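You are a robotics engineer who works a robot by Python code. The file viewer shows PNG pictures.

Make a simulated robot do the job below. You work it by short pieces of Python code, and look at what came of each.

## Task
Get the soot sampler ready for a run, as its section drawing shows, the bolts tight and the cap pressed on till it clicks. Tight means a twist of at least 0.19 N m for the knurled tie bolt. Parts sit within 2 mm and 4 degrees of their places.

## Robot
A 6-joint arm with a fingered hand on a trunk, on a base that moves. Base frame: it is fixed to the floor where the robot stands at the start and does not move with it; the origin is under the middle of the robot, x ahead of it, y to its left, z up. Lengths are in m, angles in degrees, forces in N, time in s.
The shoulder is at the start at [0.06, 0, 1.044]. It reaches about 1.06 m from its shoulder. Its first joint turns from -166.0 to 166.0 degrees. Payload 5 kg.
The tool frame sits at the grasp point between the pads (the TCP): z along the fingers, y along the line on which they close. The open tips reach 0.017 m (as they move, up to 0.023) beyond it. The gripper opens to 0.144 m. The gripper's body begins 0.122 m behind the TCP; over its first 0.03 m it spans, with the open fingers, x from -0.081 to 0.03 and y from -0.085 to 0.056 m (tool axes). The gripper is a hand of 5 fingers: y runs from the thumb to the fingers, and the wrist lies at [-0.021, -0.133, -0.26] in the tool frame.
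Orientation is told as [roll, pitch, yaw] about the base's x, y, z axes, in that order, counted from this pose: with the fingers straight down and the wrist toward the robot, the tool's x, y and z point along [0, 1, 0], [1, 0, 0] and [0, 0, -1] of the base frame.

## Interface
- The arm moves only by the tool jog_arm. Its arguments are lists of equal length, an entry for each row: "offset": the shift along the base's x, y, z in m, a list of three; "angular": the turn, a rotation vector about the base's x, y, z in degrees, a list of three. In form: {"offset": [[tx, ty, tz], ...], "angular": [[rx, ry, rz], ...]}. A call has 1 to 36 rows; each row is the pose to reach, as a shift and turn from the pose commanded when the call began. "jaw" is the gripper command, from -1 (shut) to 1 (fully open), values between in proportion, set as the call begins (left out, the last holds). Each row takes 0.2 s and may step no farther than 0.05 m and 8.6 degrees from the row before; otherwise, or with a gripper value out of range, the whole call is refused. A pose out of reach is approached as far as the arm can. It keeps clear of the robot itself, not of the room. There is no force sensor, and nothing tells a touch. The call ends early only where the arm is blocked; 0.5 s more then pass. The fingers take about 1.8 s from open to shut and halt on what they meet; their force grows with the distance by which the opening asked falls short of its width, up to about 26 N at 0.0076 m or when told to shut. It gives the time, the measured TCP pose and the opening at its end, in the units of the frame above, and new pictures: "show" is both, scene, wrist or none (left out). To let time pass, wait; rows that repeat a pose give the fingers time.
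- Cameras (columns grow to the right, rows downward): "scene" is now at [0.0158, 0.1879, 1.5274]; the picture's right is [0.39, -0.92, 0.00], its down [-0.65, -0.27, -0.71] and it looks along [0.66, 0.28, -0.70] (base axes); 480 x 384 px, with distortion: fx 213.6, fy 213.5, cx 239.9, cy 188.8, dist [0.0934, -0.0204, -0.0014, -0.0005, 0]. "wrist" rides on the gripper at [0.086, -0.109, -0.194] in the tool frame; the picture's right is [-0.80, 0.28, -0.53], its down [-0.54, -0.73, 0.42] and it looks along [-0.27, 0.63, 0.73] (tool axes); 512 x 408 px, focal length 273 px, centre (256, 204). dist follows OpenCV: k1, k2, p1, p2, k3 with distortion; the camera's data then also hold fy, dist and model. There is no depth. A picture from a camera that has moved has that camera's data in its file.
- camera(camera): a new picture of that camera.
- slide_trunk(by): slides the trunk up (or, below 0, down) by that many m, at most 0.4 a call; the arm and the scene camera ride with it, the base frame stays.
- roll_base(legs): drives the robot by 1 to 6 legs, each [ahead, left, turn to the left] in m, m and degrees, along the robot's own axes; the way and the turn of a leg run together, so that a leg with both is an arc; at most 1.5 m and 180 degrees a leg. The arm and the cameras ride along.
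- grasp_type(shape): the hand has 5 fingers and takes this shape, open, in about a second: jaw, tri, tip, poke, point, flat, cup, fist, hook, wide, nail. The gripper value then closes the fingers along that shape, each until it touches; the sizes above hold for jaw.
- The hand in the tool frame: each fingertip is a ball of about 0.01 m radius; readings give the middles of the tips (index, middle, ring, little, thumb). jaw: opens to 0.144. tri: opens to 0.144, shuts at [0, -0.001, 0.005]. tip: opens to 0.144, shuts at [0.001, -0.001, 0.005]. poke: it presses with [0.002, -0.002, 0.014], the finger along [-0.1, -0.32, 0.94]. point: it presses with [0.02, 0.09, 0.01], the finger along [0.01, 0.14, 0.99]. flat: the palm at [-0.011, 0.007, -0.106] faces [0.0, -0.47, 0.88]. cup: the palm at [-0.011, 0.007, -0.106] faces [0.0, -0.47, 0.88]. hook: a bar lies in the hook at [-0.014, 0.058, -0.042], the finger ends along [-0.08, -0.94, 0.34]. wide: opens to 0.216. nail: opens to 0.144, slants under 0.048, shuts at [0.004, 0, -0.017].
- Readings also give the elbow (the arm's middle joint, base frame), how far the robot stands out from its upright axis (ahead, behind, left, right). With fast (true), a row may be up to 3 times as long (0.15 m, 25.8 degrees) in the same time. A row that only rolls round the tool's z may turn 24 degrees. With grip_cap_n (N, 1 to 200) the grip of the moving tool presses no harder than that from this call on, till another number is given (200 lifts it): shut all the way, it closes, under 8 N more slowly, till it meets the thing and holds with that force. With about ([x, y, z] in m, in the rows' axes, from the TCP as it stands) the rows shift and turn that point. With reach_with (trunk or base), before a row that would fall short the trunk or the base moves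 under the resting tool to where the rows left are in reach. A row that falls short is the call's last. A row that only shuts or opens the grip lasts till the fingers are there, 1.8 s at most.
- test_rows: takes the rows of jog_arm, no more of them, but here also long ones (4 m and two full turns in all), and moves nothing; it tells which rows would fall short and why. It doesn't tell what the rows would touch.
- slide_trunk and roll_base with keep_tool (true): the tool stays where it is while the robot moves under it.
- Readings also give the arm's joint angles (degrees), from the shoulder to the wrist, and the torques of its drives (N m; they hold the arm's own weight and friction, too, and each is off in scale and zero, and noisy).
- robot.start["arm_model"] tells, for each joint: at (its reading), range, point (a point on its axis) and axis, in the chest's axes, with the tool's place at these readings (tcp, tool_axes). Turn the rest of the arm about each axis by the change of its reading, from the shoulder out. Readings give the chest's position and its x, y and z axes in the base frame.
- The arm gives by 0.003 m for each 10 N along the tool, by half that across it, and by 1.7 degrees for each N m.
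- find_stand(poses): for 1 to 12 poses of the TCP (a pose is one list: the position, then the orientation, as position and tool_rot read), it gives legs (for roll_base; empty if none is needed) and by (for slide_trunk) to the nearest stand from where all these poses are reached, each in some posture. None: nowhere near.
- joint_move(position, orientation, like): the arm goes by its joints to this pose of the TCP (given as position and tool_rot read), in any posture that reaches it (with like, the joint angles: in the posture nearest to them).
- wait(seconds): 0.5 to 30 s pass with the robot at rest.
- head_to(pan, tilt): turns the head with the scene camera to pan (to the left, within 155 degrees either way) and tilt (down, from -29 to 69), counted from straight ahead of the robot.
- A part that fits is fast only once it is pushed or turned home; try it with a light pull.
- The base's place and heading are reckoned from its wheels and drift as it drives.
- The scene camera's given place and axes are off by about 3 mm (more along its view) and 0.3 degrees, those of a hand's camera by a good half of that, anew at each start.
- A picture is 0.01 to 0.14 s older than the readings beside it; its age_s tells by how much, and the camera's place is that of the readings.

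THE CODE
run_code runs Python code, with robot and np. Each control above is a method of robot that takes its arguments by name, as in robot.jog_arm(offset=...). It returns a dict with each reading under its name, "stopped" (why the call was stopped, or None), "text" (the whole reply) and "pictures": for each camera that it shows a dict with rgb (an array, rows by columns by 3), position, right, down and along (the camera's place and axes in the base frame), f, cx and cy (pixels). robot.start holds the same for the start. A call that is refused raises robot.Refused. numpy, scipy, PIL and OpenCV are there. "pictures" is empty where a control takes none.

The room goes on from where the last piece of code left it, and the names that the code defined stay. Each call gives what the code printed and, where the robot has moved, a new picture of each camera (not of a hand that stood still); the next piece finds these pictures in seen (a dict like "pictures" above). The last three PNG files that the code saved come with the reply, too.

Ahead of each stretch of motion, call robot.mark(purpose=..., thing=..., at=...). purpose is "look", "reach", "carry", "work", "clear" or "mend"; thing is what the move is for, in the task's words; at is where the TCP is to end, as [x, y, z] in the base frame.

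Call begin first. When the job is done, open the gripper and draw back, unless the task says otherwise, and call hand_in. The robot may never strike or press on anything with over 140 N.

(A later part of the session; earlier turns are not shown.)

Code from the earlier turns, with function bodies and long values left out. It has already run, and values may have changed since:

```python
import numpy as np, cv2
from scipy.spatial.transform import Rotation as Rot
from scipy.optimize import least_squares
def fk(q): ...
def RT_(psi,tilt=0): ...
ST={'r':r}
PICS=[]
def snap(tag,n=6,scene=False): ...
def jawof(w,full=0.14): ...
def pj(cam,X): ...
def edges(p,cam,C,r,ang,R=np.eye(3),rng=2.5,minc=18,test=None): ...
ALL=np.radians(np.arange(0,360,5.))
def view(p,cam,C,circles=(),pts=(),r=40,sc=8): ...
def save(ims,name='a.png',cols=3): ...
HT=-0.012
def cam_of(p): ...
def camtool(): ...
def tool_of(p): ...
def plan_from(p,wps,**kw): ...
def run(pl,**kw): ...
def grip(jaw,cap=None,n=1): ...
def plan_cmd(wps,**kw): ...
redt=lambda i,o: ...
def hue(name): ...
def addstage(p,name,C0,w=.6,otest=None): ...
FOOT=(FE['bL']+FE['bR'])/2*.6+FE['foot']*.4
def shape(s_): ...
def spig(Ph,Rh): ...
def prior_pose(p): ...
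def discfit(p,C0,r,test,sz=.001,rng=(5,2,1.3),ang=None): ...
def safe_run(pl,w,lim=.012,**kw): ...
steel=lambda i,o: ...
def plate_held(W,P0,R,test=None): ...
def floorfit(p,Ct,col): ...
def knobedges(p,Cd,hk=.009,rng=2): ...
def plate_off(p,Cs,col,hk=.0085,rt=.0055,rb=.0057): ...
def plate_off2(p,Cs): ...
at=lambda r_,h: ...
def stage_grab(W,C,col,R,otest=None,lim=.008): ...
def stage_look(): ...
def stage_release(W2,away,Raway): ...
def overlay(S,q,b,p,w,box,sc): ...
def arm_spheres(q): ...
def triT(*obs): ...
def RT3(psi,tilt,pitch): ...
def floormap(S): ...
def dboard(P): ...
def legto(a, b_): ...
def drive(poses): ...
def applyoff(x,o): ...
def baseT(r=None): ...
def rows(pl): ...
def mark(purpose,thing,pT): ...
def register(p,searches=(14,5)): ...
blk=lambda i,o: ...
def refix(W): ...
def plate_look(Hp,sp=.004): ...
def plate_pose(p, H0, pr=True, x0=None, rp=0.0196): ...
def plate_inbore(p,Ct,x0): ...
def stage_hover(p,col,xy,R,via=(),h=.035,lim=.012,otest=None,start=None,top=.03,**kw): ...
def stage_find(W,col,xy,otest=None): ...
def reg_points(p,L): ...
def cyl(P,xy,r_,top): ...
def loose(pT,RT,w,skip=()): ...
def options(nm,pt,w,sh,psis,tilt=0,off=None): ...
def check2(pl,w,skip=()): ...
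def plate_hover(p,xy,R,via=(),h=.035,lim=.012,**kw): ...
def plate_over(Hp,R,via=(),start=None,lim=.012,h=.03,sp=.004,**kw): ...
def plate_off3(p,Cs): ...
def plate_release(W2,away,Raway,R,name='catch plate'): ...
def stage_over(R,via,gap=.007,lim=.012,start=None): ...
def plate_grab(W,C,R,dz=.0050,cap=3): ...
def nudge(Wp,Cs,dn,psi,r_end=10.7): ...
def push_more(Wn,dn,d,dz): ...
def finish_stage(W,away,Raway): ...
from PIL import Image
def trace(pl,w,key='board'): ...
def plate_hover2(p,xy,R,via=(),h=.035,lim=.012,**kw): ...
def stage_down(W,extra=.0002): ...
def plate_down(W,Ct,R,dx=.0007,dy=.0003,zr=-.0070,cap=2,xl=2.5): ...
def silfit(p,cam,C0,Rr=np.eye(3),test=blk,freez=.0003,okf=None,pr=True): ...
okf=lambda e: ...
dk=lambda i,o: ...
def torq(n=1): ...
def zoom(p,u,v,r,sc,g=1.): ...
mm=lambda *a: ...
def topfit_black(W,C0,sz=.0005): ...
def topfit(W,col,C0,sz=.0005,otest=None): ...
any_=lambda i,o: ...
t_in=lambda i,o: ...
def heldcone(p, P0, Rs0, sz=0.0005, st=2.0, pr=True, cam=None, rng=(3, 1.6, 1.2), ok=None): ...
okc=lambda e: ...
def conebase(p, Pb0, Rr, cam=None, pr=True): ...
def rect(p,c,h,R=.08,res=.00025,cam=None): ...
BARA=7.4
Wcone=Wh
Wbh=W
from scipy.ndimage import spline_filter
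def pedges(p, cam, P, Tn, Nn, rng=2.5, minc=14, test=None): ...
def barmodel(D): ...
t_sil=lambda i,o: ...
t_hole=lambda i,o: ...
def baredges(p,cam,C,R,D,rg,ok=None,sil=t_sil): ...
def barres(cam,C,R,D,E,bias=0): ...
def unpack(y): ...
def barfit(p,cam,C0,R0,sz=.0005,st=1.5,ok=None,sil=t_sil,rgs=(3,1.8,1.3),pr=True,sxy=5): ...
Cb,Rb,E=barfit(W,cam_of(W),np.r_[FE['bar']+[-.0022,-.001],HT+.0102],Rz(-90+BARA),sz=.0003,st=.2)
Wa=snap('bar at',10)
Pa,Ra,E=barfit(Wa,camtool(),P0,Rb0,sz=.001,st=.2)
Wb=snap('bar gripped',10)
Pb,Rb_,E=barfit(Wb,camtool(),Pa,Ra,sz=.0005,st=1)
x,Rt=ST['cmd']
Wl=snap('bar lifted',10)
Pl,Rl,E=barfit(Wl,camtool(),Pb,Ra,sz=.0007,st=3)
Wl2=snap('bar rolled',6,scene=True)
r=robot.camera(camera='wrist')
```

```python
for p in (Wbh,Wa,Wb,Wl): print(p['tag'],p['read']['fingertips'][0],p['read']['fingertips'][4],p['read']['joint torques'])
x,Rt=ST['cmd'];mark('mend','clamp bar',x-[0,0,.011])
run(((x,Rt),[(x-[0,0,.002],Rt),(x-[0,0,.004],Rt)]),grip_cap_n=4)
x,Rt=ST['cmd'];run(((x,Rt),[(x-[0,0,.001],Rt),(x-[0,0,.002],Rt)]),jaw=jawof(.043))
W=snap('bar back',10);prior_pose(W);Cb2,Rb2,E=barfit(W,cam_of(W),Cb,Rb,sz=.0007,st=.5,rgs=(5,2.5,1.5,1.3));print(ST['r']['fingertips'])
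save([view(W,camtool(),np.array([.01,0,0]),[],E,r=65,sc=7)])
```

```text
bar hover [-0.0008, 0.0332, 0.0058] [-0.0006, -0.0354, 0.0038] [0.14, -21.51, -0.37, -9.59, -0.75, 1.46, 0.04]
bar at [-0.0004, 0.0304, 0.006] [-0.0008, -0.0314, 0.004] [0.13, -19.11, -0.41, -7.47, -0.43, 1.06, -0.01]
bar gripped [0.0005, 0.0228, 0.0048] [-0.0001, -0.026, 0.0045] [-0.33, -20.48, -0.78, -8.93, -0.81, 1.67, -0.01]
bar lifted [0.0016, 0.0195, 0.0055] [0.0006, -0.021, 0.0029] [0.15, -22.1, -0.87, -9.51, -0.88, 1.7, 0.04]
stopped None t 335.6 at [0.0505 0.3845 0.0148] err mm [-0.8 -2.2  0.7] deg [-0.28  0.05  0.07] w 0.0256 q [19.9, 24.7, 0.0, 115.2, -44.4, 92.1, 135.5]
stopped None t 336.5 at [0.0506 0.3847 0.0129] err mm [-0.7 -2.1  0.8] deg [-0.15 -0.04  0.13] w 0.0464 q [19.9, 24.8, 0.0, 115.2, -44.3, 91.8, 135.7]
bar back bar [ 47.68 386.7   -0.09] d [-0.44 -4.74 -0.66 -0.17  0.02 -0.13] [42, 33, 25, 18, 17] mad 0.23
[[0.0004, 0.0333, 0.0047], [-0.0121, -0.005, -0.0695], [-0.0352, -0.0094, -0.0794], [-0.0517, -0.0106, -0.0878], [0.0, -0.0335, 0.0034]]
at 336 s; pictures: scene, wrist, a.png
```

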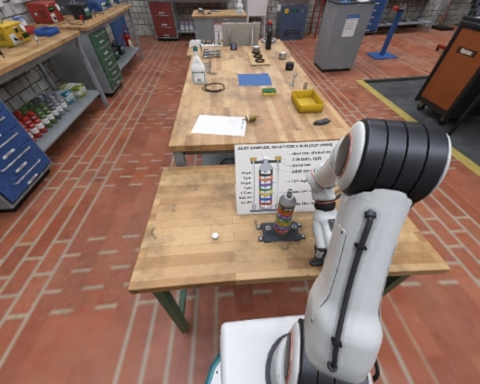

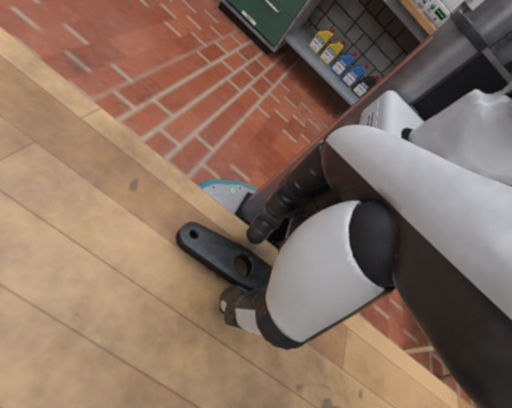

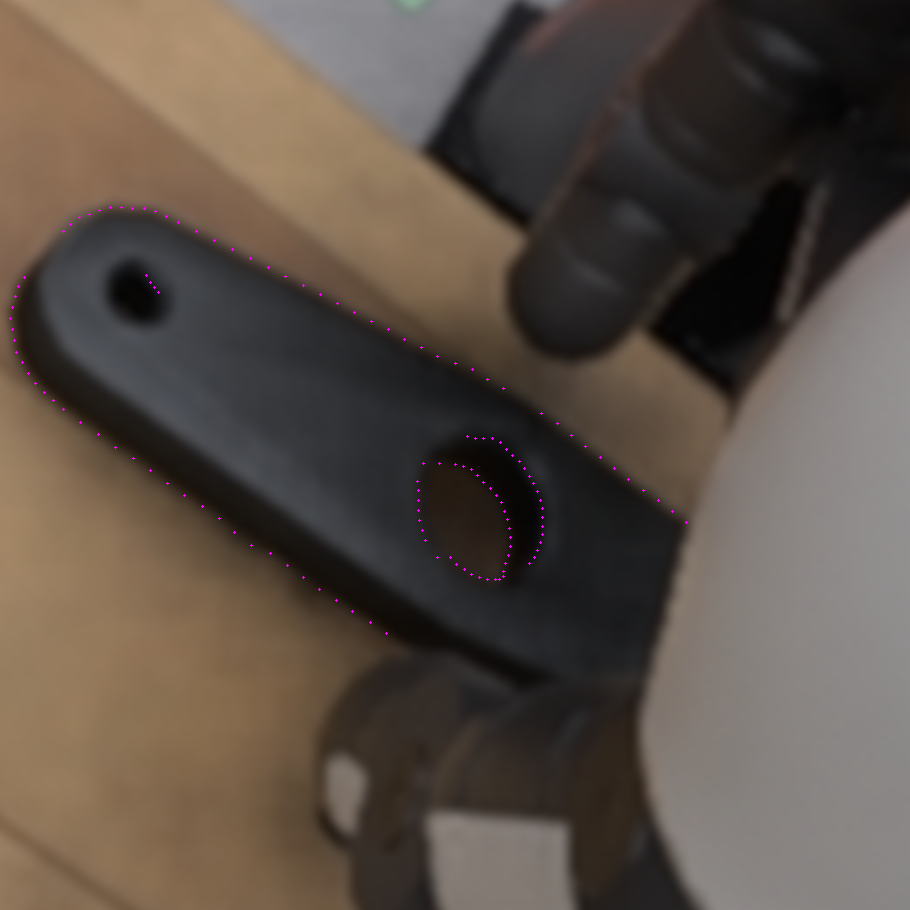

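```python
def Jpt(q,pt):
    q=np.array(q,float);f=lambda q:(lambda p,R,_:p+R@pt)(*fk(q));return np.array([(f(q+np.eye(7)[i]*.01)-f(q-np.eye(7)[i]*.01))/np.radians(.02) for i in range(7)])
q=Wa['read']['joint angles'];dt=np.array(Wa['read']['joint torques'])-Wbh['read']['joint torques'];print(dt)
for nm,pt in(('index',[0,.030,.015]),('thumb',[0,-.031,.015])): print(nm,(-Jpt(q,np.array(pt))[:,2]*5.5).round(2))
ct=camtool()
def ballfit(p,c0,r0,angs,test):
    c=np.array(c0,float);uv=pj(ct,c)[0];rp=r0/np.linalg.norm(c-ct[0])*272.6*1.03
    if 'sp' not in p: p['sp']=[spline_filter(p['rgb'][...,c_].astype(np.float32),3,output=np.float32) for c_ in range(3)]
    d=(c-ct[0])/np.linalg.norm(c-ct[0]);Rr=Rot.align_vectors([d],[[0,0,1]])[0].as_matrix();e=edges(p,ct,c,r0,ALL,Rr,rng=4,test=test);a=np.degrees(np.arctan2(*(e-uv).T[::-1]))%360;e=e[(a>angs[0])&(a<angs[1])]
    D=np.c_[(e-[256,204])/272.6,np.ones(len(e))]@ct[1].T;D/=np.linalg.norm(D,axis=1)[:,None]
    f=lambda y:np.r_[np.linalg.norm(np.cross(D,y[:3]*1e-3-ct[0]),axis=1)*1e3-y[3],(y[0]-c0[0]*1e3)*5]
    y=least_squares(f,np.r_[c*1e3,r0*1e3],loss='cauchy',f_scale=.3).x;print(y.round(2),len(e),np.abs(f(y)).mean().round(2));return e
ims=[]
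for p in (Wcone,[p for p in PICS if p['tag']=='cone hover'][0],W):
    e=ballfit(p,p['read']['fingertips'][0]*np.array([0,1,1])+[-.0003,0,0],.009,(40,215),lambda i,o:i.mean()<o.mean()-15);print(p['read']['fingertips'][0]);ims.append(view(p,ct,np.array([0,0,.005]),[],[e],r=55,sc=6))
save(ims)
```

```text
[-0.01  2.4  -0.04  2.12  0.32 -0.4  -0.05]
index [ 0.    1.82 -0.    0.79  0.34 -0.58 -0.07]
thumb [ 0.    2.12 -0.    1.09  0.24 -0.37 -0.08]
[-0.3  35.39  6.98  9.24] 35 0.04
[-0.0008, 0.0332, 0.0058]
[-0.3  32.66  7.83  9.25] 35 0.05
[0.0001, 0.0311, 0.0059]
[-0.3  34.1   6.77  9.28] 35 0.06
[0.0004, 0.0333, 0.0047]
at 336 s; pictures: a.png
```

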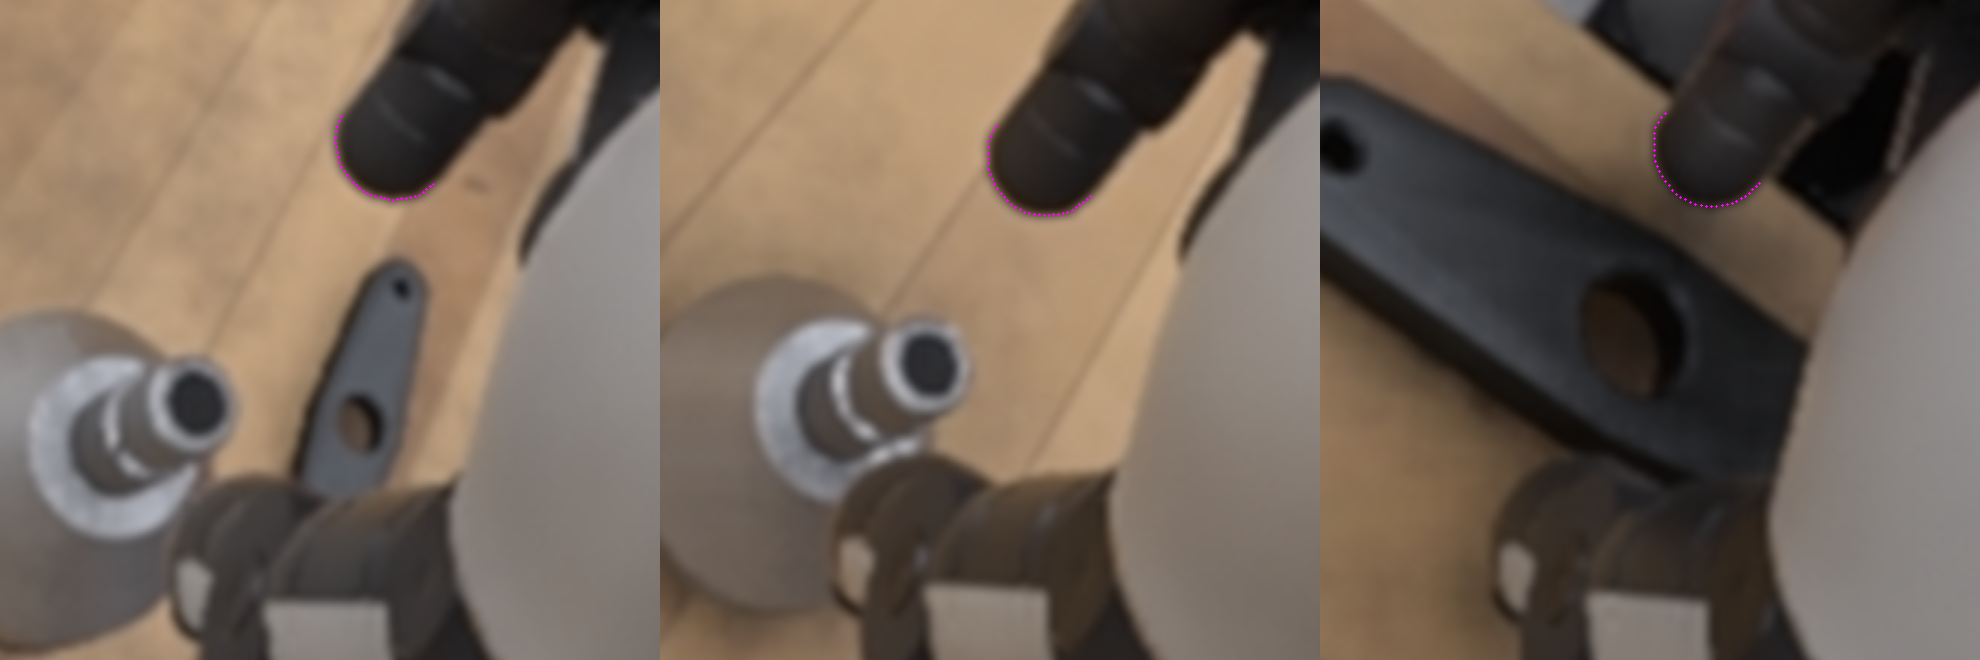

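```python
Rk=RT3(-180+BARA-.15,0,.6)
g=Cb2+[0,0,-.0102+.0092]-Rk@np.array([-.0002,-.0013,.0051])
pl=plan_from(W,[(g+[0,0,.004],Rk),(g,Rk)],v=.02,w=8,blend=.001);safe_run(pl,.043,.008)
Wa=snap('bar at',10);P0=Rk.T@(Cb2-g);Rb0=Rk.T@Rb2;Pa,Ra,E=barfit(Wa,camtool(),P0,Rb0,sz=.001,st=.3);print(P0*1e3,ST['r']['joint torques'],ST['r']['fingertips'])
assert np.abs(Pa-P0)[:2].max()<.002 and Pa[2]<.0062
grip(-1,10)
Wb=snap('bar gripped',10);Pb,Rb_,E=barfit(Wb,camtool(),Pa,Ra,sz=.0005,st=1);print(ST['r']['joint torques'])
save([view(Wb,camtool(),np.array([.01,0,0]),[],E,r=65,sc=7)])
```

```text
rows 3 ikerr 0.00 maxdq 3 q_end [ 21.  23.   0. 118. -42.  86. 138.] elbow max 118 q6 min 86 q7 137..138 {}
stopped None t 337.3 at [0.0468 0.3854 0.007 ] err mm [ 0.4 -0.9  3. ] deg [-0.11  0.14 -0.13] w 0.0472 q [20.8, 22.9, 0.0, 118.3, -41.7, 86.6, 137.5]
bar at bar [ 0.31 -1.79  5.71] d [ 0.51  0.5  -1.6  -0.01 -0.03  0.18] [34, 34, 24, 14, 16] mad 0.16
[-0.2    -1.3105  4.1001] [-0.68, -17.65, -0.71, -8.82, -0.38, 0.68, -0.05] [[0.0001, 0.0321, 0.0049], [-0.0134, -0.0058, -0.067], [-0.0353, -0.0098, -0.0788], [-0.0517, -0.0106, -0.0878], [0.0, -0.0335, 0.0034]]
grip None 340.0 0.0297 [0.0001, 0.0197, 0.005] [-0.0115, -0.0045, -0.0772] [0.0, -0.0302, 0.004]
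bar gripped bar [ 1.13 -4.23  6.1 ] d [ 0.83  2.44 -0.36 -0.41  0.32  0.7 ] [35, 32, 29, 15, 12] mad 0.20
[-0.27, -19.33, -0.6, -9.22, -0.35, 0.45, -0.05]
at 340 s; pictures: scene, wrist, a.png
```

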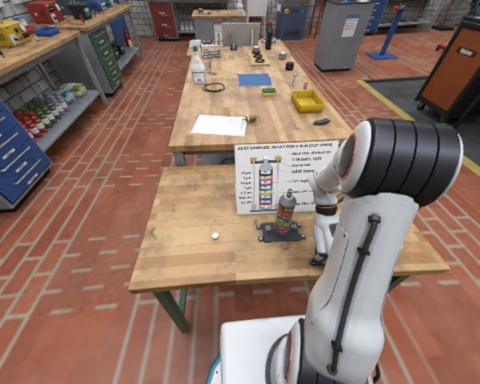

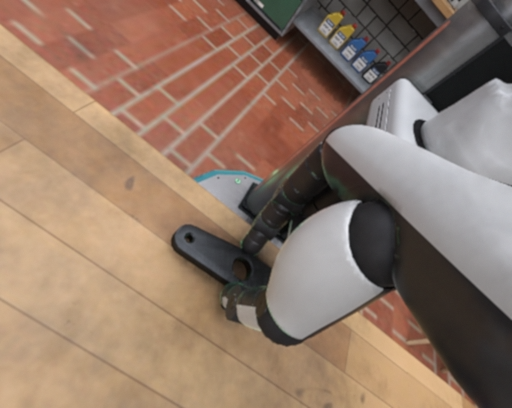

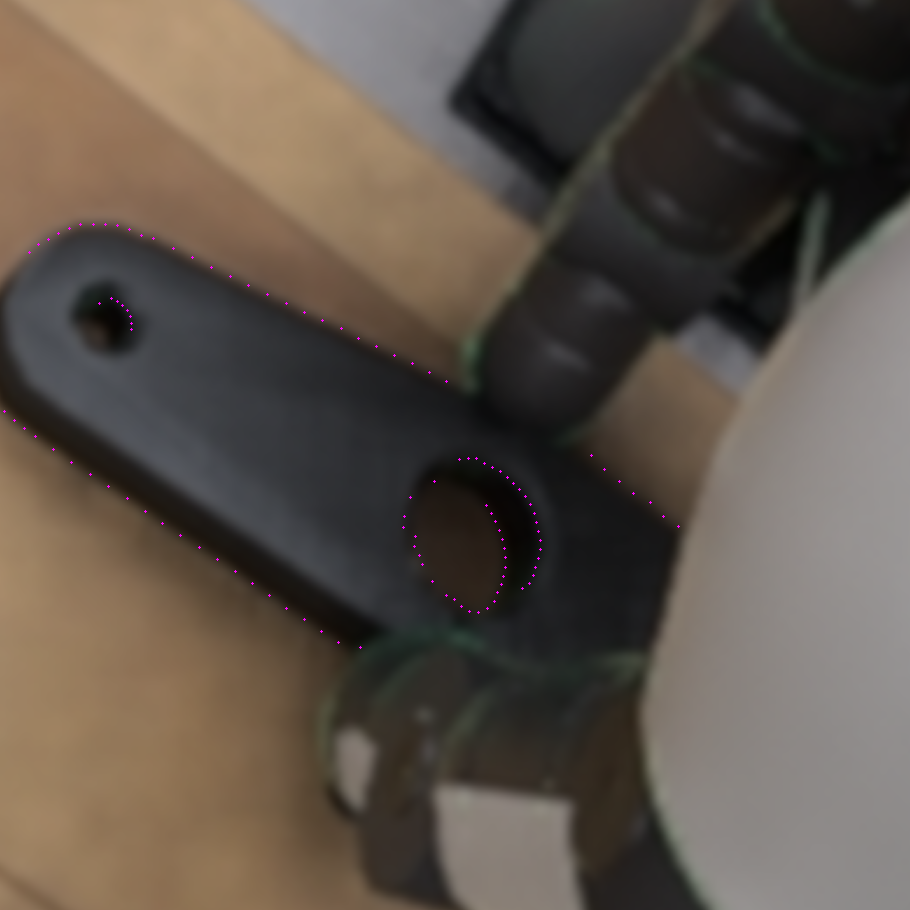

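```python
x,Rt=ST['cmd'];mark('carry','clamp bar',np.r_[FOOT,.226])
run(((x,Rt),[(x+[0,0,h],Rt) for h in(.002,.005,.009)]))
Wl=snap('bar lifted',10);Pl,Rl,E=barfit(Wl,camtool(),Pb+[0,.001,0],Ra,sz=.0007,st=3);print(ST['r']['joint torques'],ST['r']['fingertips'])
save([view(Wl,camtool(),np.array([.01,0,0]),[],E,r=65,sc=7)])
```

```text
stopped None t 341.1 at [0.0467 0.3862 0.0138] err mm [ 0.4 -0.1  0.8] deg [-0.1   0.06 -0.11] w 0.0277 q [20.9, 21.9, 0.0, 118.3, -41.9, 87.6, 136.7]
bar lifted bar [ 2.24 -0.02  5.99] d [ 1.09 -3.21  0.06 -0.84  0.69  0.72] [2, 2, 3, 6] mad 0.44
[-0.29, -19.35, -0.58, -9.33, -0.49, 0.94, 0.05] [[0.0019, 0.0151, 0.0038], [-0.0128, -0.0035, -0.084], [-0.0366, -0.007, -0.0925], [-0.0524, -0.0076, -0.1001], [0.0013, -0.0227, 0.0034]]
at 341 s; pictures: scene, wrist, a.png
```

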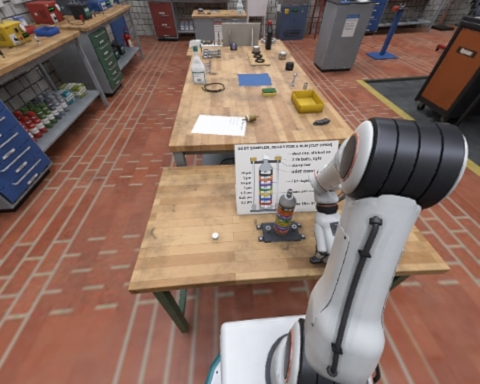

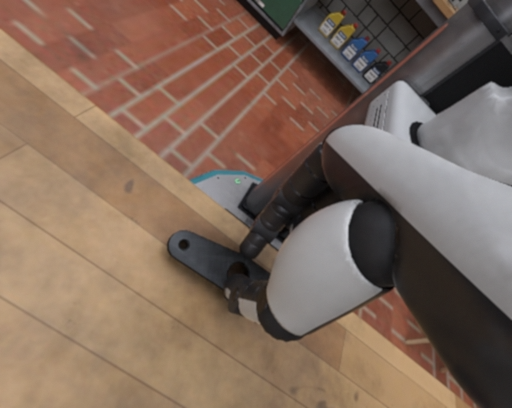

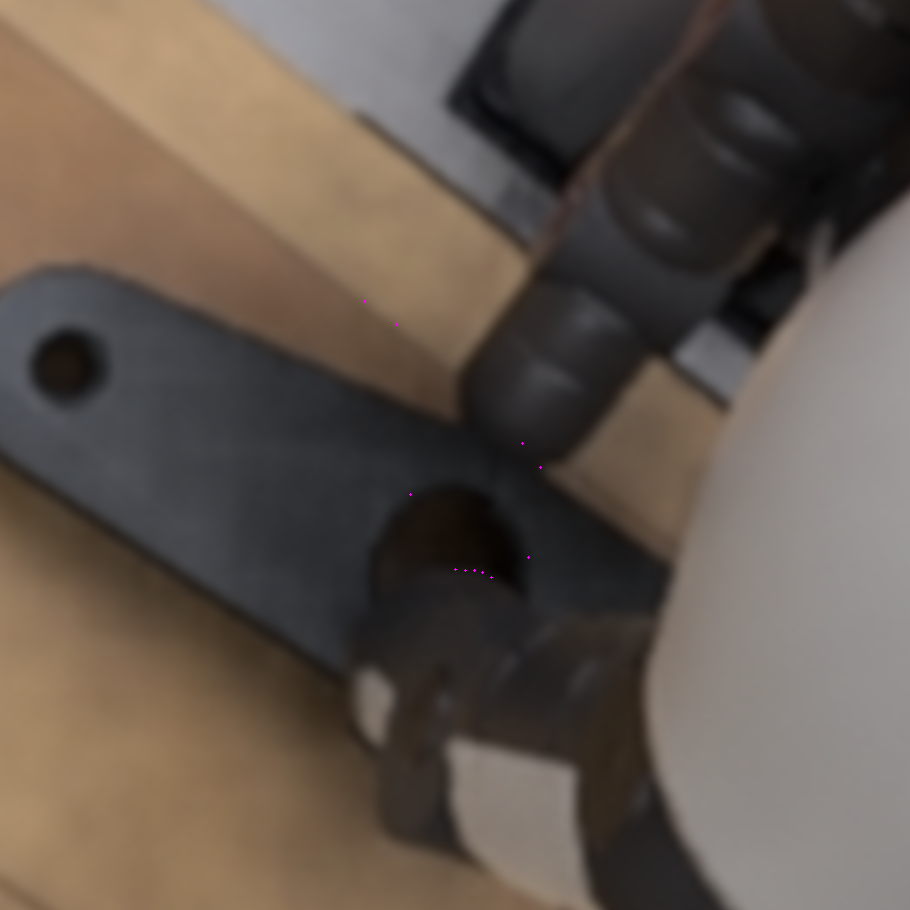

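```python
for i,p in enumerate(PICS[:45]):
    r=p['read'];print(i,p['tag'],r.get('shape'),r['grip_width'],r['fingertips'][0],r['fingertips'][4],'h %.1f'%((tool_of(p)[0][2]-HT)*1e3))
```

```text
0 start tip 0.1399 [0.0005, 0.076, 0.0058] [0.0, -0.0834, 0.0033] h 294.4
1 overfilter tip 0.1399 [-0.0002, 0.0752, 0.0061] [0.0, -0.0834, 0.0033] h 293.9
2 overfilter tip 0.0334 [0.0009, 0.0271, 0.0051] [-0.0005, -0.0293, 0.0042] h 175.4
3 filter near tip 0.0334 [0.0009, 0.0271, 0.0051] [-0.0005, -0.0293, 0.0042] h 75.0
4 filter nail nail 0.0251 [0.0039, 0.0221, -0.0163] [0.0034, -0.0237, -0.0185] h 45.7
5 filter at nail 0.0254 [0.0045, 0.0232, -0.0165] [0.0027, -0.0231, -0.0175] h 0.6
6 filter gripped nail 0.0044 [0.0047, 0.0111, -0.0158] [0.003, -0.0159, -0.0176] h 0.3
7 filter lifted nail 0.0044 [0.0047, 0.0111, -0.0158] [0.003, -0.0159, -0.0176] h 39.0
8 foot hover nail 0.0041 [0.0047, 0.0111, -0.0158] [0.0039, -0.0148, -0.0176] h 56.7
9 foot low nail 0.0041 [0.0047, 0.0111, -0.0158] [0.0039, -0.0148, -0.0176] h 33.2
10 foot down nail 0.0041 [0.0047, 0.0111, -0.0158] [0.0039, -0.0148, -0.0176] h 30.5
11 foot down2 nail 0.0038 [0.0047, 0.0111, -0.0158] [0.0039, -0.0148, -0.0176] h 29.6
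12 foot released nail 0.015 [0.004, 0.0181, -0.0154] [0.004, -0.0183, -0.0171] h 27.5
13 foot after nail 0.0145 [0.004, 0.0181, -0.0154] [0.004, -0.0183, -0.0171] h 113.2
14 red hover nail 0.0799 [-0.0004, 0.0498, 0.0064] [-0.0001, -0.0518, 0.0038] h 56.0
15 red at nail 0.0799 [-0.0004, 0.0498, 0.0064] [-0.0001, -0.0518, 0.0038] h 20.1
16 red hover2 tip 0.1319 [-0.0004, 0.0772, 0.0052] [0.0003, -0.0797, 0.0042] h 61.4
17 red at tip 0.0769 [0.0013, 0.0483, 0.0057] [0.0003, -0.0497, 0.0048] h 22.0
18 red gripped tip 0.0506 [-0.0001, 0.0335, 0.0062] [0.0001, -0.0381, 0.0035] h 21.6
19 red lifted tip 0.0502 [-0.0001, 0.0335, 0.0062] [0.0001, -0.0381, 0.0035] h 61.6
20 red over foot tip 0.0501 [-0.0001, 0.0335, 0.0062] [0.0001, -0.0381, 0.0035] h 71.1
21 red at mouth tip 0.0501 [-0.0001, 0.0335, 0.0062] [0.0001, -0.0381, 0.0035] h 61.0
22 red seated tip 0.0501 [-0.0001, 0.0335, 0.0062] [-0.0015, -0.0389, 0.0035] h 53.5
23 red released tip 0.073 [-0.0007, 0.0467, 0.006] [0.0, -0.0487, 0.0041] h 53.9
24 red after tip 0.0732 [-0.0007, 0.0467, 0.006] [0.0, -0.0487, 0.0041] h 123.2
25 plate hover nail 0.0235 [0.0042, 0.0221, -0.0156] [0.0031, -0.0229, -0.0179] h 30.7
26 plate at nail 0.0235 [0.0042, 0.0221, -0.0156] [0.0031, -0.0229, -0.0179] h 1.3
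27 plate gripped nail 0.0034 [0.0042, 0.0112, -0.0158] [0.0037, -0.0163, -0.0179] h 1.6
28 plate lifted nail 0.0032 [0.0041, 0.0114, -0.0155] [0.0021, -0.0152, -0.0179] h 36.0
29 plate over nail 0.0033 [0.0041, 0.0114, -0.0155] [0.0031, -0.0146, -0.0177] h 80.4
30 plate down nail 0.0033 [0.0041, 0.0114, -0.0155] [0.0031, -0.0146, -0.0177] h 51.4
31 plate after nail 0.0144 [0.0038, 0.0179, -0.0169] [0.0027, -0.0177, -0.0186] h 126.5
32 nudge over tip 0.0741 [0.0001, 0.047, 0.006] [0.0001, -0.0492, 0.0051] h 71.4
33 nudged tip 0.0747 [-0.0014, 0.0473, 0.0063] [0.0001, -0.0492, 0.0051] h 67.5
34 nudged2 tip 0.0747 [0.0003, 0.0474, 0.0066] [0.0001, -0.0492, 0.0051] h 67.3
35 nudged3 tip 0.0743 [0.0003, 0.0474, 0.0066] [0.0001, -0.0492, 0.0051] h 64.5
36 blue hover tip 0.0747 [0.0003, 0.0474, 0.0066] [0.0001, -0.0492, 0.0051] h 56.5
37 blue at tip 0.0747 [0.0003, 0.0474, 0.0066] [0.0001, -0.0492, 0.0051] h 20.7
38 blue gripped tip 0.0524 [0.0004, 0.0353, 0.0051] [0.0002, -0.0365, 0.0041] h 20.7
39 blue over tip 0.0527 [0.0004, 0.0353, 0.0051] [0.0002, -0.0365, 0.0041] h 85.5
40 blue seated tip 0.0533 [0.0004, 0.0353, 0.0051] [0.0002, -0.0365, 0.0041] h 75.6
41 blue released tip 0.0728 [-0.0004, 0.0462, 0.0058] [-0.0014, -0.049, 0.0045] h 74.4
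42 blue after tip 0.0729 [-0.0004, 0.0462, 0.0058] [-0.0014, -0.049, 0.0045] h 145.3
43 side stand tip 0.0729 [-0.0004, 0.0462, 0.0058] [-0.0014, -0.049, 0.0045] h 145.8
44 plate hover nail 0.0234 [0.0041, 0.0218, -0.0157] [0.0033, -0.0231, -0.0179] h 50.1
at 341 s; pictures: none, as the robot has not moved
```

```python
for i,p in enumerate(PICS):
    if p['tag'] in('plate at','filter at'):
        a=np.array(p['read']['joint torques']);b=np.array(PICS[i-1]['read']['joint torques']);J=Jpt(p['read']['joint angles'],np.array([.004,0,-.003]))[:,2];d=a-b
        print(i,p['tag'],'h %.1f'%((tool_of(p)[0][2]-HT)*1e3),d.round(2),'J',(-J).round(2),'F %.1f'%(-(J@d)/(J@J)))
for i,p in enumerate(PICS):
    if p['tag'].endswith(' at') and p['tag'] not in('plate at','filter at'):
        a=np.array(p['read']['joint torques']);b=np.array(PICS[i-1]['read']['joint torques']);J=Jpt(p['read']['joint angles'],np.array([.004,0,-.003]))[:,2];d=a-b
        print(i,p['tag'],d.round(2),'F %.1f'%(-(J@d)/(J@J)))
pa=[p for p in PICS if p['tag']=='plate after']
save([zoom(pa[-1],255,270,50,9,.55),zoom(PICS[4],255,270,50,9,.55)])
```

```text
5 filter at h 0.6 [ 0.01 -0.68  0.08  0.5   0.06 -0.03 -0.02] J [ 0.    0.65 -0.    0.31 -0.1  -0.12 -0.01] F -0.5
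26 plate at h 1.3 [ 0.09 -1.35  0.24  0.75 -0.08 -0.08  0.01] J [ 0.    0.34 -0.    0.2  -0.07 -0.12 -0.02] F -1.6
45 plate at h 0.9 [-0.69 -0.52  0.19 -0.18 -0.12  0.03  0.06] J [ 0.    0.74 -0.    0.44 -0.09 -0.01 -0.01] F -0.6
61 plate at h -0.9 [ 1.16 -1.48  0.13  1.03  0.12  0.08  0.03] J [ 0.    0.32 -0.    0.16  0.05 -0.08 -0.01] F -2.2
75 plate at h 0.5 [-0.43 -1.12  0.16  1.56 -0.02  0.07  0.05] J [ 0.    0.45 -0.    0.31  0.06 -0.04 -0.02] F -0.1
90 plate at h 0.8 [-0.29 -0.53 -0.04 -0.16 -0.06  0.22 -0.01] J [ 0.    0.73 -0.    0.4   0.12  0.02 -0.02] F -0.6
105 plate at h 2.5 [ 0.47  1.17 -0.04  0.03  0.08  0.14 -0.05] J [ 0.    0.77 -0.    0.45  0.11  0.04 -0.02] F 1.2
119 plate at h 0.7 [-0.65 -0.68  0.43  0.41  0.09  0.14  0.11] J [ 0.    0.52 -0.    0.29  0.09 -0.03 -0.02] F -0.6
15 red at [ 0.75 -0.3   0.08  0.92 -0.07  0.09 -0.1 ] F 0.3
17 red at [-0.78 -0.79 -0.18  1.08 -0.01 -0.01 -0.01] F -0.3
37 blue at [-0.4  -1.14 -0.1   1.04 -0.09  0.06 -0.02] F -0.8
53 yellow at [ 0.61 -0.52 -0.06 -0.23  0.05  0.   -0.07] F -0.6
67 green at [ 0.18 -0.99  0.13  1.08  0.16  0.3   0.02] F -0.3
83 purple at [-0.32 -0.07  0.14  0.19 -0.01  0.15 -0.06] F 0.0
98 orange at [ 0.05 -1.08 -0.12  0.07  0.03  0.22 -0.04] F -1.2
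111 black at [-0.02 -1.03 -0.05  0.64  0.1   0.16  0.  ] F -0.6
125 cone at [ 0.05 -0.81 -0.14  0.85  0.08  0.1   0.01] F -0.3
131 bar at [-0.01  2.4  -0.04  2.12  0.32 -0.4  -0.05] F 7.5
136 bar at [-0.55  4.34  0.11  0.33  0.39 -0.96 -0.1 ] F 10.1
at 341 s; pictures: a.png
```

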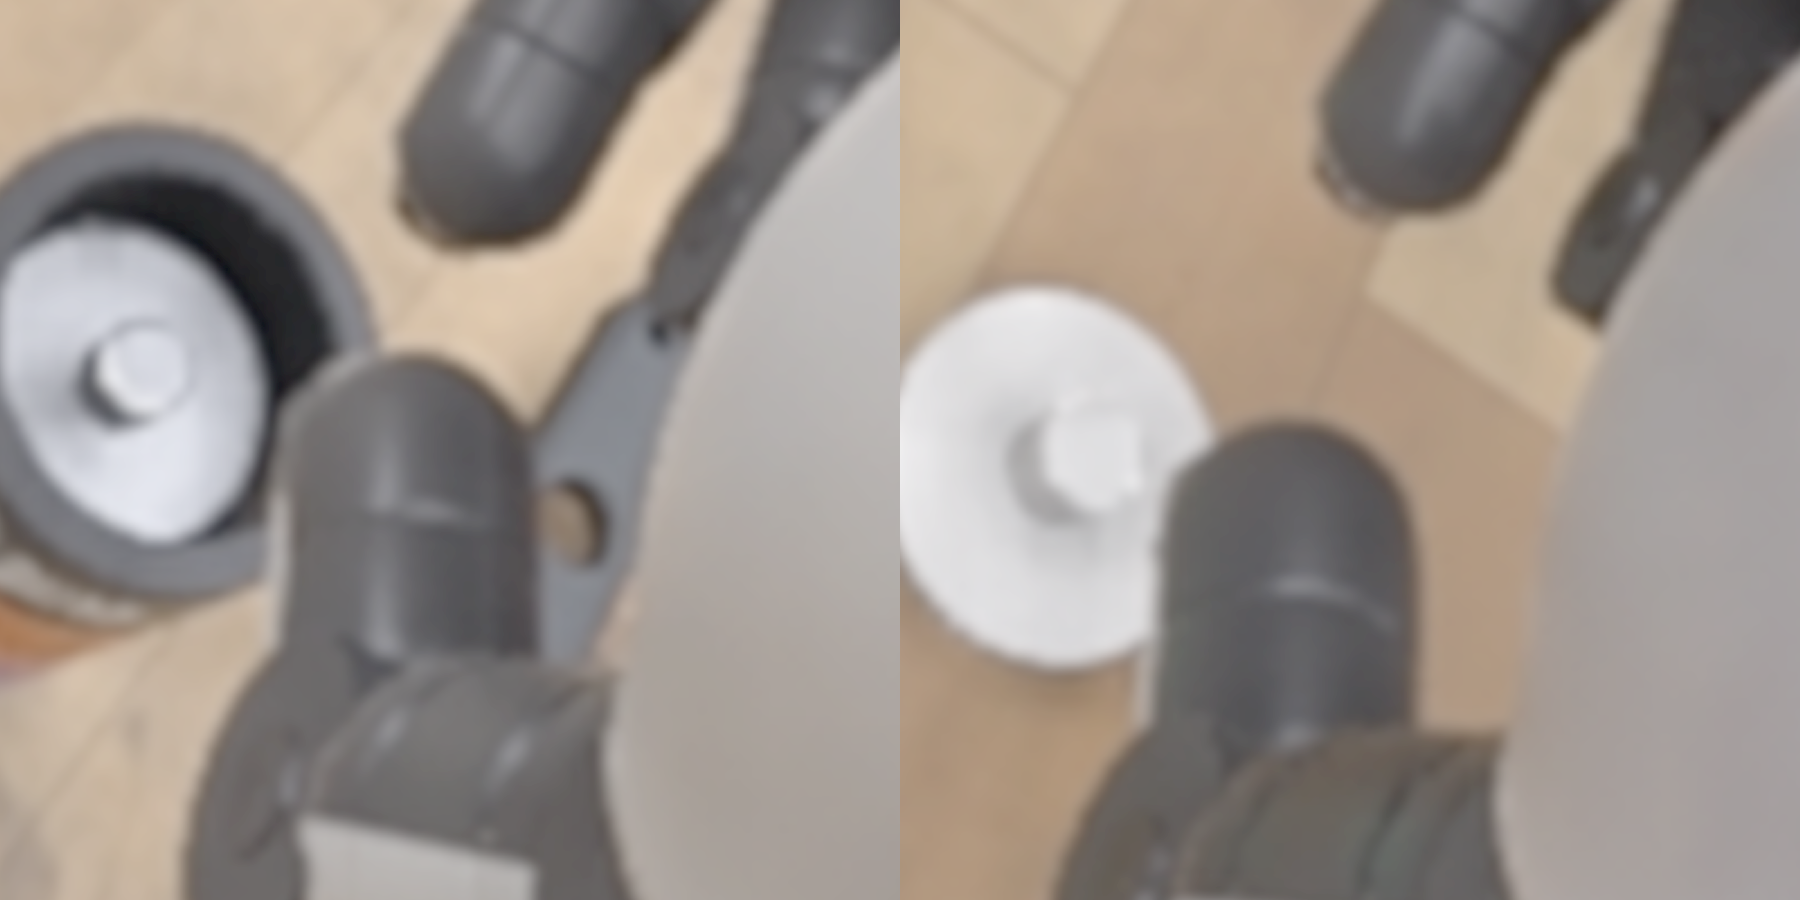

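```python
x,Rt=ST['cmd'];mark('mend','clamp bar',x+[0,0,.018])
grip(jawof(.046),4)
Rk=RT_(-180+BARA);xh=np.r_[x[:2],HT+.032]
run(plan_cmd([(xh,Rk)],v=.06))
Wv=snap('bar back',10);prior_pose(Wv);Cb3,Rb3,E=barfit(Wv,cam_of(Wv),np.r_[Cb2[:2]+[.003,0],HT+.0097],Rb2,sz=.0005,st=.3,rgs=(6,3,1.5,1.3))
print('yaw',np.degrees(np.arctan2(Rb3[1,0],Rb3[0,0]))+90)
save([view(Wv,camtool(),np.array([.01,0,.02]),[],E,r=65,sc=7)])
shape('nail')
```

```text
grip None 342.6 0.049 [-0.0001, 0.0335, 0.005] [-0.0124, -0.0061, -0.0711] [-0.0002, -0.0352, 0.0048]
stopped None t 343.4 at [0.0459 0.3864 0.0217] err mm [-0.4  0.1 -0.8] deg [ 0.03  0.09 -0.3 ] w 0.049 q [20.8, 21.3, 0.0, 117.8, -42.8, 89.8, 135.5]
bar back bar [ 52.8  385.26  -0.19] d [ 1.7   1.93 -0.44 -0.07  0.04  2.17] [45, 34, 29, 19, 14] mad 0.11
yaw 9.376419226925634
shape nail None 344.3 [[-0.0006, 0.0818, 0.0035], [-0.0122, -0.0055, -0.0667], [-0.0344, -0.0102, -0.078], [-0.0521, -0.0126, -0.088], [0.0002, -0.0816, 0.0027]]
at 344 s; pictures: scene, wrist, a.png
```

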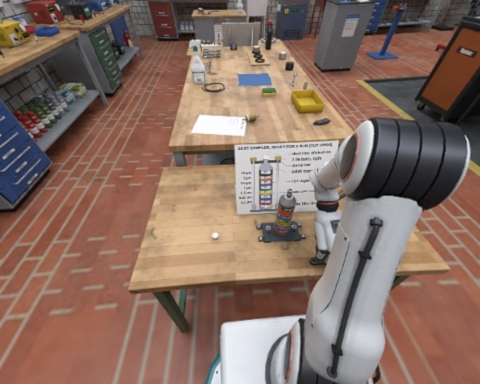

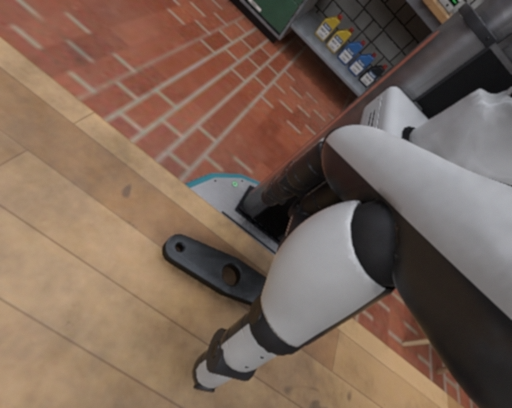

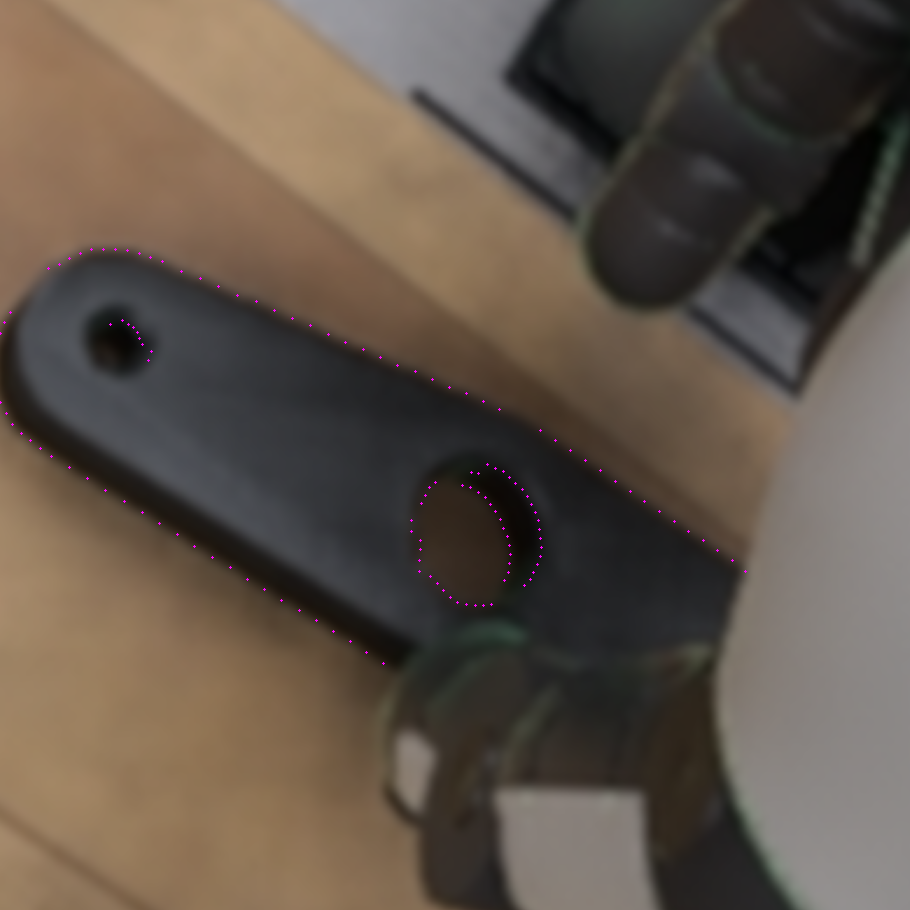

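```python
Rk=RT3(-180+9.4,0,-.5);NB=np.array([.0037,-.0012,-.0065])
tb=Cb3-[0,0,.0094];g=tb-Rk@NB;mark('reach','clamp bar',g)
pl=plan_from(Wv,[(g+[0,0,.029],Rk),(g+[0,0,.014],Rk)],v=.018,vend=.012,blend=.005);print([round(float(p[2]-HT),3) for p,R in pl[1]]);safe_run(pl,.044,.008,jaw=jawof(.042),grip_cap_n=20)
Wn=snap('bar nail hover',10);print(ST['r']['fingertips'])
Pn,Rn,E=barfit(Wn,camtool(),Rk.T@(Cb3-g-[0,0,.014]),Rk.T@Rb3,sz=.001,st=.3)
save([view(Wn,camtool(),np.array([.01,0,-.005]),[],E,r=65,sc=7)])
```

```text
[0.029, 0.026, 0.023, 0.02, 0.017, 0.014, 0.01, 0.007]
rows 8 ikerr 0.00 maxdq 0 q_end [ 20.  25.   0. 118. -43.  86. 137.] elbow max 118 q6 min 86 q7 136..137 {}
stopped None t 346.4 at [ 0.052   0.3895 -0.0016] err mm [1.1 0.8 0.5] deg [ 0.12 -0.15 -0.14] w 0.0467 q [19.7, 24.5, 0.0, 117.6, -42.4, 86.2, 137.1]
[[0.0015, 0.0306, -0.0167], [-0.0134, -0.006, -0.0677], [-0.0354, -0.0104, -0.0798], [-0.0509, -0.0127, -0.0883], [0.0014, -0.0352, -0.0152]]
bar nail hover bar [ 3.65 -1.12 -1.46] d [-0.05 -0.12 -0.44 -0.14  0.12  0.11] [36, 36, 28, 18, 14] mad 0.16
at 346 s; pictures: scene, wrist, a.png
```

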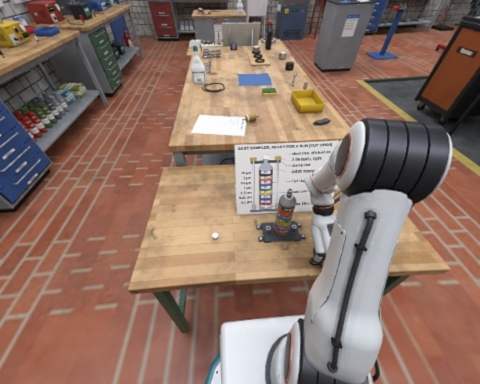

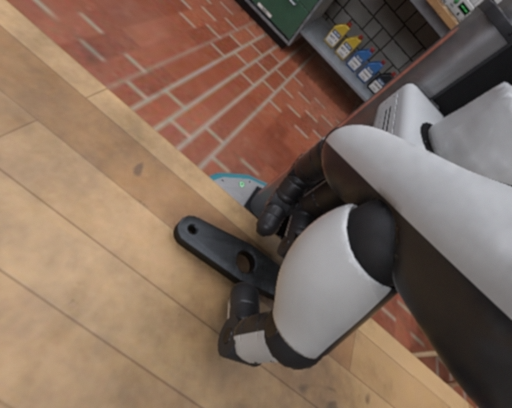

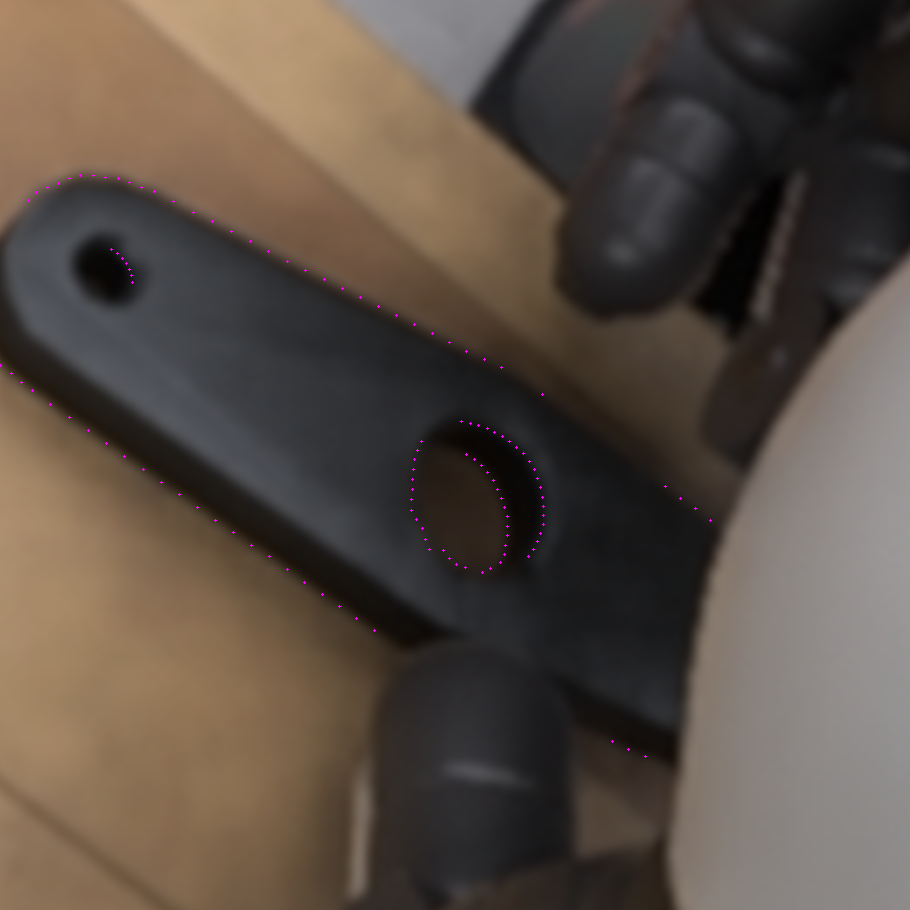

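```python
x,Rt=ST['cmd'];sh=Rt@np.array([.0003,.0005,0])
run(((x,Rt),[(x+sh*f_-[0,0,h],Rt) for f_,h in((.4,.004),(.8,.008),(1,.011),(1,.013))]));print(ST['r']['fingertips'],ST['r']['joint torques'])
x,Rt=ST['cmd']
run(((x,Rt),[(x-[0,0,h],Rt) for h in(.0008,.0016,.0024,.0032)]),jaw=-1,grip_cap_n=5);print(ST['r']['fingertips'],ST['r']['joint torques'])
grip(-1,15)
Wb=snap('bar gripped',10);Pb,Rb_,E=barfit(Wb,camtool(),Pn+[0,-.001,-.0143],Rn,sz=.001,st=1);print(ST['r']['joint torques'],Wn['read']['joint torques'])
save([view(Wb,camtool(),np.array([.01,0,-.012]),[],E,r=65,sc=7)])
```

```text
stopped None t 347.5 at [ 0.0516  0.3896 -0.0148] err mm [1.1 1.2 0.2] deg [ 0.17 -0.28 -0.07] w 0.0414 q [19.8, 26.1, 0.0, 117.6, -41.8, 84.3, 138.3]
[[0.0031, 0.0314, -0.0161], [-0.0134, -0.006, -0.0677], [-0.0354, -0.0104, -0.0798], [-0.0509, -0.0127, -0.0883], [0.0024, -0.0325, -0.0172]] [-0.12, -21.37, -0.79, -9.19, -0.72, 1.76, 0.04]
stopped None t 349.4 at [ 0.0513  0.3883 -0.0157] err mm [ 0.8 -0.   2.6] deg [ 0.03 -0.19 -0.07] w 0.0298 q [19.8, 26.2, 0.0, 117.7, -41.7, 83.9, 138.6]
[[0.004, 0.023, -0.0165], [-0.0131, -0.0044, -0.08], [-0.0356, -0.008, -0.09], [-0.0521, -0.0089, -0.0988], [0.0031, -0.0276, -0.018]] [0.05, -20.44, -0.73, -7.62, -0.67, 1.49, 0.0]
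grip None 350.1 0.0283 [0.0042, 0.0226, -0.0174] [-0.0128, -0.0028, -0.0815] [0.0031, -0.0276, -0.018]
bar gripped bar [  4.46  -0.96 -15.93] d [ 0.81 -1.16  0.18 -1.2   0.71 -0.06] [30, 35, 27, 20, 14] mad 0.14
[0.12, -20.37, -0.6, -7.9, -0.76, 1.4, 0.01] [-0.38, -21.39, -0.67, -8.97, -0.8, 1.64, 0.01]
at 350 s; pictures: scene, wrist, a.png
```

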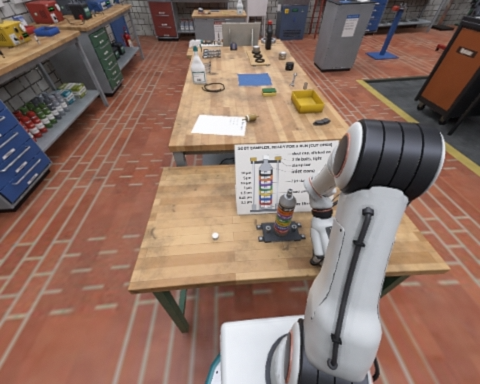

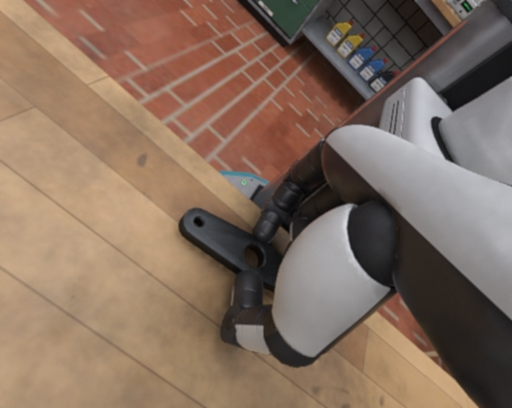

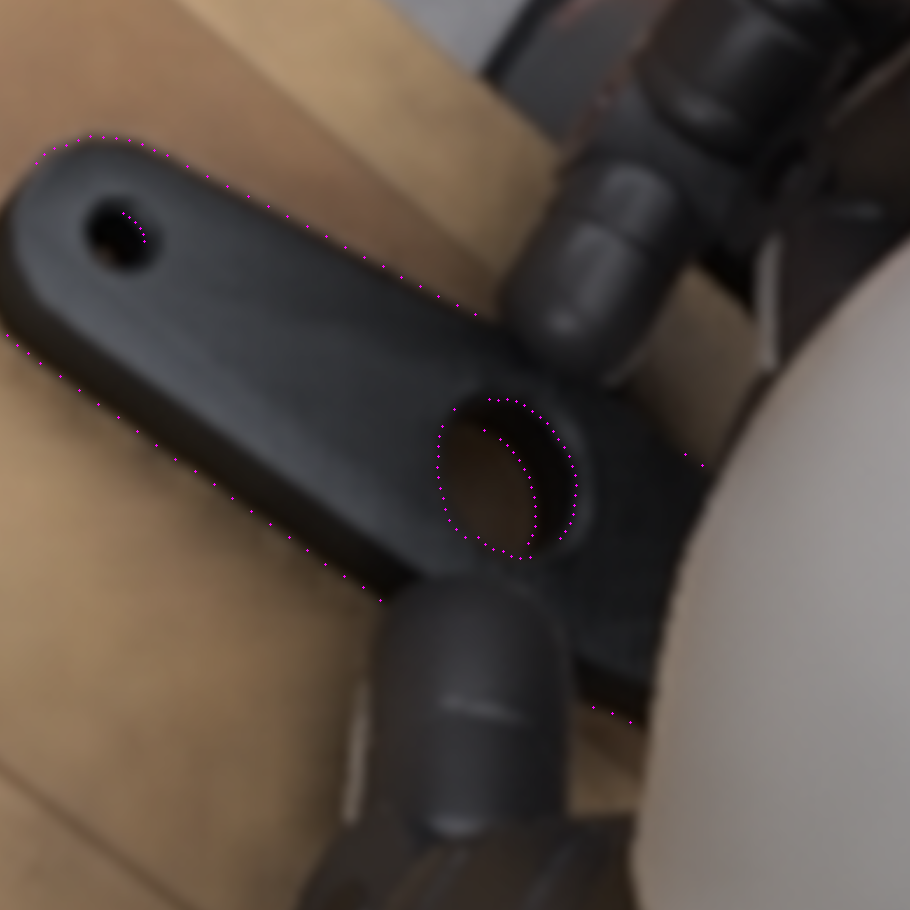

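```python
x,Rt=ST['cmd'];mark('carry','clamp bar',np.r_[FOOT,.204])
run(((x,Rt),[(x+[0,0,h],Rt) for h in(.003,.008,.014)]))
Wl=snap('bar lifted',10);Pl,Rl,E=barfit(Wl,camtool(),Pb,Rn,sz=.002,st=3,rgs=(5,3,1.8,1.3));print(ST['r']['joint torques'],ST['r']['fingertips'])
save([view(Wl,camtool(),np.array([.01,0,-.012]),[],E,r=65,sc=7)])
```

```text
stopped None t 351.3 at [ 0.05    0.3876 -0.0031] err mm [-0.5 -0.7  1.2] deg [ 0.18 -0.21 -0.05] w 0.0273 q [19.9, 24.7, 0.0, 117.7, -42.3, 85.8, 137.2]
bar lifted bar [  4.5   -1.29 -14.77] d [ 0.04  0.33 -1.16 -4.74 -0.41  0.47] [36, 24, 28, 16] mad 0.13
[-0.64, -22.05, -0.58, -8.86, -0.84, 1.64, 0.12] [[0.0031, 0.0221, -0.0155], [-0.0128, -0.0034, -0.083], [-0.0352, -0.006, -0.0921], [-0.0538, -0.0078, -0.0997], [0.0031, -0.0276, -0.018]]
at 351 s; pictures: scene, wrist, a.png
```

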